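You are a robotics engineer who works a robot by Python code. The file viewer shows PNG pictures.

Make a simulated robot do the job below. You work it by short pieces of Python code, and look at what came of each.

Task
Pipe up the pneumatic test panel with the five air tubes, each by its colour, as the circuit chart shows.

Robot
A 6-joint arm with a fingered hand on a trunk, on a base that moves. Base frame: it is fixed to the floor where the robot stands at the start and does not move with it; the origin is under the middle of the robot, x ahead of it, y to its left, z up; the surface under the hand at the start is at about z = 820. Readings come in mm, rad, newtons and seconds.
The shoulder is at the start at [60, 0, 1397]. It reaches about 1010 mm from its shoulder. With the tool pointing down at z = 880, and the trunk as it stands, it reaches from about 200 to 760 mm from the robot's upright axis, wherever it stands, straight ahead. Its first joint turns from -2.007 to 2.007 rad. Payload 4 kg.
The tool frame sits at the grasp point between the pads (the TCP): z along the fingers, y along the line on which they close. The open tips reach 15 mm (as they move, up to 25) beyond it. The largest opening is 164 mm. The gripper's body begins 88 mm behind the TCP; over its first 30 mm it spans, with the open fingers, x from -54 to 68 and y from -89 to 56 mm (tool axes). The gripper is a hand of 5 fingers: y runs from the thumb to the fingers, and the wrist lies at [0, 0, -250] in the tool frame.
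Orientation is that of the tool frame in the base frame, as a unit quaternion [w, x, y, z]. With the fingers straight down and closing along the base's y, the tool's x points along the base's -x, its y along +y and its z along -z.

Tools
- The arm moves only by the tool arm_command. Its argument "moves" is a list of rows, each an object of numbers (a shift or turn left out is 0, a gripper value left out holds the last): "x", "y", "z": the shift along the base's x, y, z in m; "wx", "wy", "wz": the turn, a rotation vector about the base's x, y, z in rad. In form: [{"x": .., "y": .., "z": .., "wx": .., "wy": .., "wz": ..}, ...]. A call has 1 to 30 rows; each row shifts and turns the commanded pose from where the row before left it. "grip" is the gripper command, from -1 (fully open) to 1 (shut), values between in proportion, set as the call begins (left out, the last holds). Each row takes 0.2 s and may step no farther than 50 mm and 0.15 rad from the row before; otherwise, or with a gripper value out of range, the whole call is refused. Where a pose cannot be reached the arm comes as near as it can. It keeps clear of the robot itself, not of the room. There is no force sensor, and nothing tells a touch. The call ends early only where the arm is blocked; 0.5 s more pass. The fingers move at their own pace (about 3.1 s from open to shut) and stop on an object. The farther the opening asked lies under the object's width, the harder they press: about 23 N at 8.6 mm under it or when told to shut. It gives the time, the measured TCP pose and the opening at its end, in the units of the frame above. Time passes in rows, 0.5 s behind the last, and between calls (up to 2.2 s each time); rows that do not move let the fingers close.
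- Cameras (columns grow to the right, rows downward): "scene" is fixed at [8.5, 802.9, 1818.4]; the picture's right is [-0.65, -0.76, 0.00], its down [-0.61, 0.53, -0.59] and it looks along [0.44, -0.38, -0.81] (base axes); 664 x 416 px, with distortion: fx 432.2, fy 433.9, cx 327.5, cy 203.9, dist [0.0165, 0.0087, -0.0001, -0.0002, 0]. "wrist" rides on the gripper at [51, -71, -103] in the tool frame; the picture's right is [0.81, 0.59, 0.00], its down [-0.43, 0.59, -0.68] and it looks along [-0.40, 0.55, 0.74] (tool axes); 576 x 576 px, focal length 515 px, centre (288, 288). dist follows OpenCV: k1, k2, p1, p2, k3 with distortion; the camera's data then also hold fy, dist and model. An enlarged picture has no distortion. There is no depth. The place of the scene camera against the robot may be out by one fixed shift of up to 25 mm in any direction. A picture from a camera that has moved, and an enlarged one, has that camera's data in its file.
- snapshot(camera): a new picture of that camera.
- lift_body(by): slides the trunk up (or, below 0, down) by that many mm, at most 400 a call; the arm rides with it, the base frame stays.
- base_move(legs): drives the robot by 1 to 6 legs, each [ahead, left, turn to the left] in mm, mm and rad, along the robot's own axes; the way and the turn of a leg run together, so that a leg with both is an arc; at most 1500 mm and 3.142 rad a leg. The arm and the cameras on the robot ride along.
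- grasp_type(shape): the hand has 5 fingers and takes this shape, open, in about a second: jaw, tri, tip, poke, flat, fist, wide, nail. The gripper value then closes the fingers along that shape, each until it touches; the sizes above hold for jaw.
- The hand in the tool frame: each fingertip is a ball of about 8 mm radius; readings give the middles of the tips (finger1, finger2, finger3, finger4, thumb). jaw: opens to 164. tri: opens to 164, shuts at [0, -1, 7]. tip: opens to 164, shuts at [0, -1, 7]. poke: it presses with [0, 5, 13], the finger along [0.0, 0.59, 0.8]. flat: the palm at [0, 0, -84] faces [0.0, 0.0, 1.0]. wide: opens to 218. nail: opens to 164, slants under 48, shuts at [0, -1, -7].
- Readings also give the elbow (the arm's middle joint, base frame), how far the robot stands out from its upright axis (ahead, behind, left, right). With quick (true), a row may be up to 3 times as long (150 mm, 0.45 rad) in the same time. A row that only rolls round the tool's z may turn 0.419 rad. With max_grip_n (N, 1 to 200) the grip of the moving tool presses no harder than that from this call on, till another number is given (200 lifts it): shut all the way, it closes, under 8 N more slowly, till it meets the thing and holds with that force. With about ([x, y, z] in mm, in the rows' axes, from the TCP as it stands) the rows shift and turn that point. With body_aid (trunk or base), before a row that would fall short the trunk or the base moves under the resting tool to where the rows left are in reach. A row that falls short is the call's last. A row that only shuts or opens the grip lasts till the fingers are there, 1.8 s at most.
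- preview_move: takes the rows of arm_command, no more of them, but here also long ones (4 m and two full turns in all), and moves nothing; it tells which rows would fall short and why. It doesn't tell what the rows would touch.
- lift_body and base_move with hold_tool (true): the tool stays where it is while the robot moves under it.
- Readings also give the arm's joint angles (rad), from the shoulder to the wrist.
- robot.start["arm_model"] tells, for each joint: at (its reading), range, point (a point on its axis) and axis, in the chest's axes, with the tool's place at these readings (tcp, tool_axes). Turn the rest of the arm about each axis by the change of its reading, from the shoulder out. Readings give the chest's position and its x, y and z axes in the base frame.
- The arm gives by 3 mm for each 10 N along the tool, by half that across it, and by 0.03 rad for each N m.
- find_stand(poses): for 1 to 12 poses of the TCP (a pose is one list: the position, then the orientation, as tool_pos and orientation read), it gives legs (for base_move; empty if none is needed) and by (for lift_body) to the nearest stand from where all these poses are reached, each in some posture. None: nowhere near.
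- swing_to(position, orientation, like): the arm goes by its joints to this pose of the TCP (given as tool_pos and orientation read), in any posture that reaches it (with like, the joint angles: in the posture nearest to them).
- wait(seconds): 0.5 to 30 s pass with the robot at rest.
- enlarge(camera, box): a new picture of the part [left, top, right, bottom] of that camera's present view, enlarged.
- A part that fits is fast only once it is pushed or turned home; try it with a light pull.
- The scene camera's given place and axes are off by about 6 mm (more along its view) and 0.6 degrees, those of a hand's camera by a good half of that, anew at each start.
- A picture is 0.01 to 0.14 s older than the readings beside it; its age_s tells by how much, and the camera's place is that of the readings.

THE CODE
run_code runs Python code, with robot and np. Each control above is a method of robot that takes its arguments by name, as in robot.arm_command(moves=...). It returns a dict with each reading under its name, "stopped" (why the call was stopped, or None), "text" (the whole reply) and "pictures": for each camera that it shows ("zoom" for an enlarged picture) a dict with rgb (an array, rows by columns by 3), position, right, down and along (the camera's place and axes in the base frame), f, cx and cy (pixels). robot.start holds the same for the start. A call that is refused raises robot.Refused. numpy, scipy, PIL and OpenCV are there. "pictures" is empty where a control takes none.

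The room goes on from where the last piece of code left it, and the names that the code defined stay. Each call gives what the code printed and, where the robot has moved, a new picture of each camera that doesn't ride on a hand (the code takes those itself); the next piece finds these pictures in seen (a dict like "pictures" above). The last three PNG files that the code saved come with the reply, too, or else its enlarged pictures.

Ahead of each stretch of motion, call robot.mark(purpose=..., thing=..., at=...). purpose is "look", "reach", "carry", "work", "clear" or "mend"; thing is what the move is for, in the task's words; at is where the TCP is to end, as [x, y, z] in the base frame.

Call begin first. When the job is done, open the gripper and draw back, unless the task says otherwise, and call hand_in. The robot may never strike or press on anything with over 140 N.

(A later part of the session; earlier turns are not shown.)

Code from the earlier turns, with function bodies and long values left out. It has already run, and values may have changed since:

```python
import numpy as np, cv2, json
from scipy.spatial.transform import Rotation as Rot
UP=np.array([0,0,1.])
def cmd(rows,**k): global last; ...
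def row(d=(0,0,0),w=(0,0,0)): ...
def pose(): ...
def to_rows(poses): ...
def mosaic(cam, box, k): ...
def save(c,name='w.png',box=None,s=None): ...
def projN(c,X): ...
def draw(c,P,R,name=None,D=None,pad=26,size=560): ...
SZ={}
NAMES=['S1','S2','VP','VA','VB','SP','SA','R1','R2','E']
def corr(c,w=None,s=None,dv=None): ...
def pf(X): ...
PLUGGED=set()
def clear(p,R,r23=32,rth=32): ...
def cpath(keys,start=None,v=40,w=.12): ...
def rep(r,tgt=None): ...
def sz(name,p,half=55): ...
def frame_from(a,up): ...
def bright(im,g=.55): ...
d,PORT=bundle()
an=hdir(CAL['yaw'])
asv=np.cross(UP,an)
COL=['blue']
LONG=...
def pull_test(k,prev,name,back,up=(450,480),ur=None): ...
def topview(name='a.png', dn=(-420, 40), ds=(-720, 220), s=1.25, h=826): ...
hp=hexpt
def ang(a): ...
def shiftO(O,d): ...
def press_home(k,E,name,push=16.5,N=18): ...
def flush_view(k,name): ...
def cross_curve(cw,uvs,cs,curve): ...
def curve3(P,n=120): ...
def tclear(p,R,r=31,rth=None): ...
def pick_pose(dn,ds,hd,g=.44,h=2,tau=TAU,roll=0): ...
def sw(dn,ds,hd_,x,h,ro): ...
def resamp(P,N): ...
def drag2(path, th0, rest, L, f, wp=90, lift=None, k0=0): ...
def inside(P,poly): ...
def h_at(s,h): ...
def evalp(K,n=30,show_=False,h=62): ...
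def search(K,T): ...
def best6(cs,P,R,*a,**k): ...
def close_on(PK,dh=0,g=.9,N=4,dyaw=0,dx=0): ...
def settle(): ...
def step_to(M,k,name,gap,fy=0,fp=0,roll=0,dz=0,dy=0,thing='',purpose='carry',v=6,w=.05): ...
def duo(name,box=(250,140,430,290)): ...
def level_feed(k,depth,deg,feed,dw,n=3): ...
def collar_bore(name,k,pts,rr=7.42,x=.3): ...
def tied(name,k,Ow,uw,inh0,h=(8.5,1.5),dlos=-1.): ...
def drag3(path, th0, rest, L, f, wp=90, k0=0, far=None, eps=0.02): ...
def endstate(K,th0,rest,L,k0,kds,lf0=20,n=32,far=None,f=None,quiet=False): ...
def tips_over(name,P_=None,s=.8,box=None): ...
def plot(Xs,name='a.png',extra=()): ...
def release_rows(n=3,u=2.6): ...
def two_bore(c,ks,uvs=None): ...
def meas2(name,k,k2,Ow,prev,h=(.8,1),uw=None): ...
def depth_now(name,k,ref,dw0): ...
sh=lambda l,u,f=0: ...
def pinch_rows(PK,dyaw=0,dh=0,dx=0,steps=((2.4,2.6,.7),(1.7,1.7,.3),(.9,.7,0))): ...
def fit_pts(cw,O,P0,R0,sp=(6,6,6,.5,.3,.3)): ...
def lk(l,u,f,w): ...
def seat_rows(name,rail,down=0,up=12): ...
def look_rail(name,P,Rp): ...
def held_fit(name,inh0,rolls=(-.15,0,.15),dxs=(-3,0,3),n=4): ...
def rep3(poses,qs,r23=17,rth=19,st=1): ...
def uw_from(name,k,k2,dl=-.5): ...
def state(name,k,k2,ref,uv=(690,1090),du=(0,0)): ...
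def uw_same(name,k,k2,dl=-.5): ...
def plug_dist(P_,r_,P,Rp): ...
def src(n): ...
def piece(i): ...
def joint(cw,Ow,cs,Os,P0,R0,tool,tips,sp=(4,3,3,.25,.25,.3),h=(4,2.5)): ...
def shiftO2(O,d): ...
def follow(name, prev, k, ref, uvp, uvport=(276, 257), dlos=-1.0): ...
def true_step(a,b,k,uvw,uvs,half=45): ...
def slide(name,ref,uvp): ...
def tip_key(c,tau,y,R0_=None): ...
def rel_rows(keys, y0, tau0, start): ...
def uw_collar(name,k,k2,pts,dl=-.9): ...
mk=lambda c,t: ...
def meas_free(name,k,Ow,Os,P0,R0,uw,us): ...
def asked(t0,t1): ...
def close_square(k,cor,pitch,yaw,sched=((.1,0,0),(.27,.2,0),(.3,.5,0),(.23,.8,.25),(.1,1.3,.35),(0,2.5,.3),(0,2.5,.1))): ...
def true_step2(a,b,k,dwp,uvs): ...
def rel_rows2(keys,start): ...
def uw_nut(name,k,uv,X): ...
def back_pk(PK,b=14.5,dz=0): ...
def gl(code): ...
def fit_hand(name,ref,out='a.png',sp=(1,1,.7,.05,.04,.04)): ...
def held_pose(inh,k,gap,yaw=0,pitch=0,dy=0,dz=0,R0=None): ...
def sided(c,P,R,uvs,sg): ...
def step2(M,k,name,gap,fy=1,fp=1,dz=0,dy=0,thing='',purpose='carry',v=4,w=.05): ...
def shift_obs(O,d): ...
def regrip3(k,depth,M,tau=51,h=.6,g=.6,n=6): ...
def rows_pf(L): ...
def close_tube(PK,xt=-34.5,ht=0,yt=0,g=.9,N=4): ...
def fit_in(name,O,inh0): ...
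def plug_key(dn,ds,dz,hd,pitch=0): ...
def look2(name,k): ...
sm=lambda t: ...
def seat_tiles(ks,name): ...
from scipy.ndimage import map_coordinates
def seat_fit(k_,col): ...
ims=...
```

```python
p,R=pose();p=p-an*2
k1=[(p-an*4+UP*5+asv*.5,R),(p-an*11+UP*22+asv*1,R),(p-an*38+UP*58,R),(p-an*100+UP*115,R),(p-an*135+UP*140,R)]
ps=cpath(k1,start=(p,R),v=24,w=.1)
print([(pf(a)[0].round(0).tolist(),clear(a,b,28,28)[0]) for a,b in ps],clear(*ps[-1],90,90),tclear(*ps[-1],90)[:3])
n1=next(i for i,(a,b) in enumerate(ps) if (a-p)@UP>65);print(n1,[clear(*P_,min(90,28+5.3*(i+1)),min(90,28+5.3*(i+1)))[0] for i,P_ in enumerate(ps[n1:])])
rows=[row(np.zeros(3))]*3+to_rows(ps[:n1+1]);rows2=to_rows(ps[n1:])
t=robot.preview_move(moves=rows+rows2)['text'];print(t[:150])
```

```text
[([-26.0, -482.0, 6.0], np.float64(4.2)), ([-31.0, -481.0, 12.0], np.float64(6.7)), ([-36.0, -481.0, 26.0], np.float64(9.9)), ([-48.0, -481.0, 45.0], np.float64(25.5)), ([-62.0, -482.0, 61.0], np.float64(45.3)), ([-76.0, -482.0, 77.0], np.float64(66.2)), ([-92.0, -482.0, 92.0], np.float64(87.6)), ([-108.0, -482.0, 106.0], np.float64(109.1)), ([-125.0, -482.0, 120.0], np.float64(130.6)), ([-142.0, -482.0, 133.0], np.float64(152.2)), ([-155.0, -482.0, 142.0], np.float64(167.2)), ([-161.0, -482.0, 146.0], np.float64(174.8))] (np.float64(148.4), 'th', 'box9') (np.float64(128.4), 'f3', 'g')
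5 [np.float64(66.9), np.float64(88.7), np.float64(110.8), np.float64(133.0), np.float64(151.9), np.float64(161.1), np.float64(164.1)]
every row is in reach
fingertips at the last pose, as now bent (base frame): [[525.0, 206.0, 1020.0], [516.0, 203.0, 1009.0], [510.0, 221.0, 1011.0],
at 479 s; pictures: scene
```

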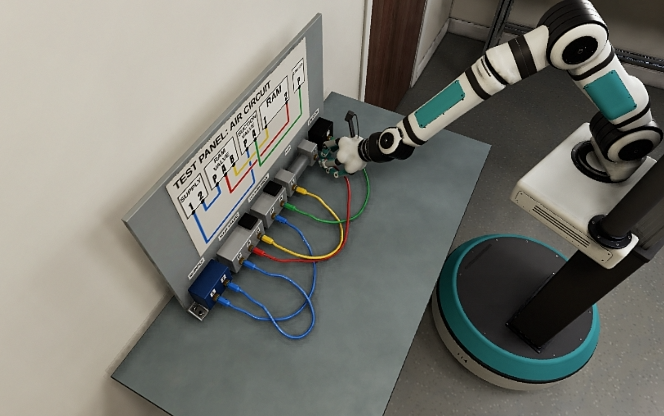

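```python
n1=3;rows=[row(np.zeros(3))]*3+to_rows(ps[:n1+1]);rows2=to_rows(ps[n1:])
robot.mark(purpose='clear',thing='red tube in '+LONG['R2'],at=ps[-1][0].tolist())
r=cmd(rows,grip=.52,max_grip_n=4);print(r['stopped'],r['fingertips'])
if r['stopped'] is None:
    r=cmd(rows2,grip=-1,max_grip_n=200);rep(r,ps[-1]);settle()
    topview('b.png',ds=(-820,120));seat_tiles(['R2','E','R1','SA'],'a.png')
    c=mosaic('scene',[110,10,400,350],4);save(c['rgb'],'c.png',s=1)
```

```text
None [[26.0, -9.2, 5.7], [15.9, 22.0, 5.9], [-16.6, 21.9, 5.6], [-27.6, -9.7, 6.1], [0.2, -27.7, 6.1]]
t 483.7 stop None tcp [ 556.93    4.26 1021.3 ] cam-tcp [ 557.94    3.39 1023.23] w 156.4 q [-1.03, 0.131, 0.0, 2.14, 1.745, -0.508, 1.824]
 tips [52.0, 72.6, 7.3] [-51.8, 72.3, 6.9] [0.1, -89.7, 6.8]
 err [ 0.36 -2.47  0.75] rot(mrad) [-1.29 -0.36 -9.34]
at 484 s; pictures: scene, b.png, a.png, c.png
```

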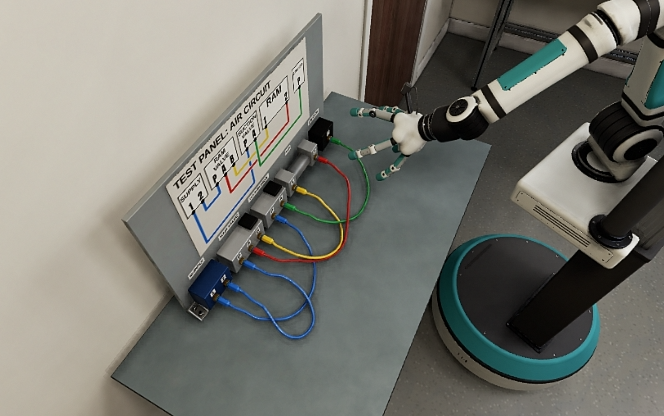

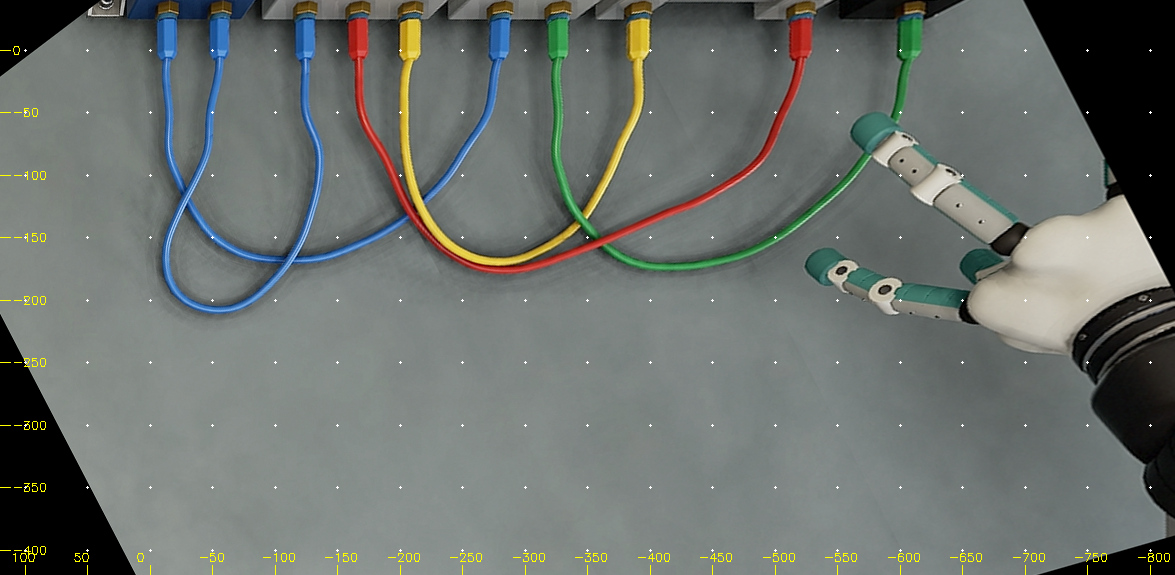

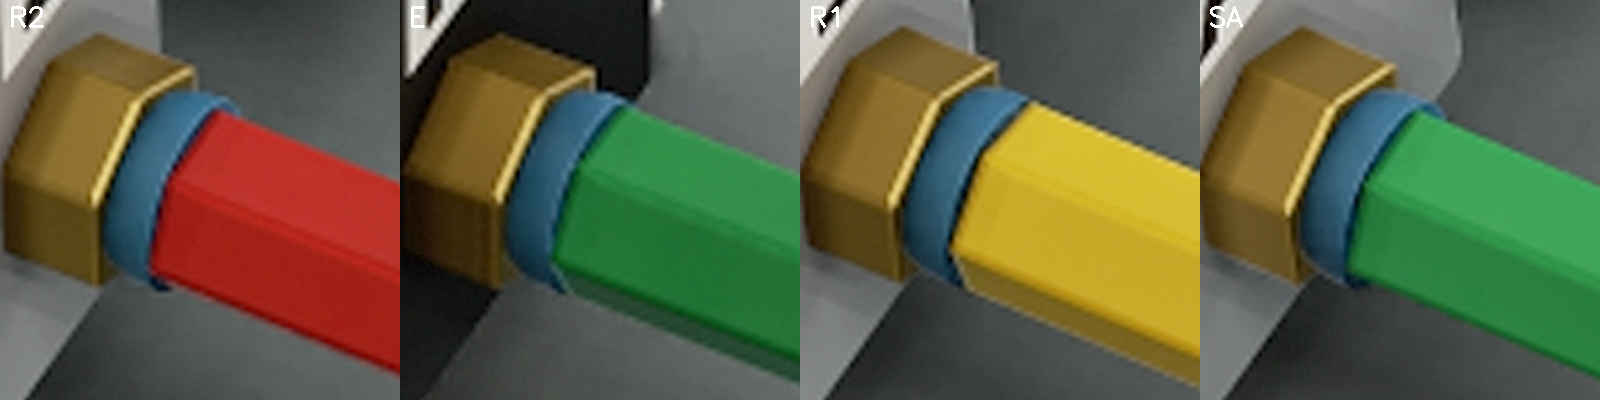

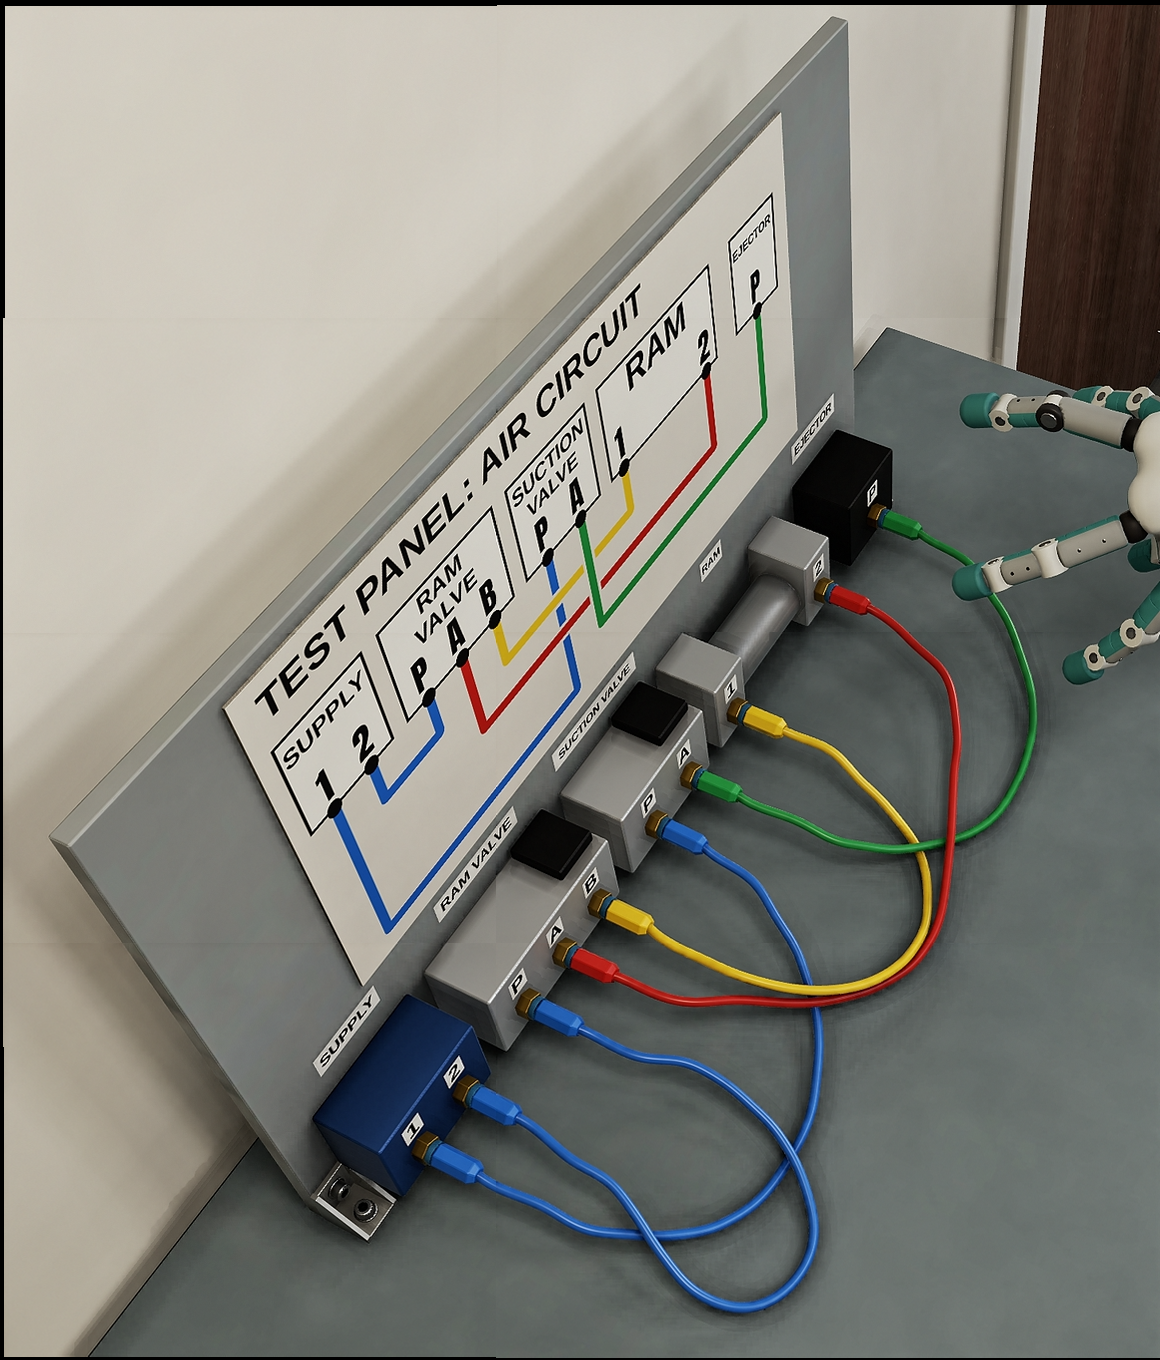

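Request:
hand_in()

```text
Handed in.
```

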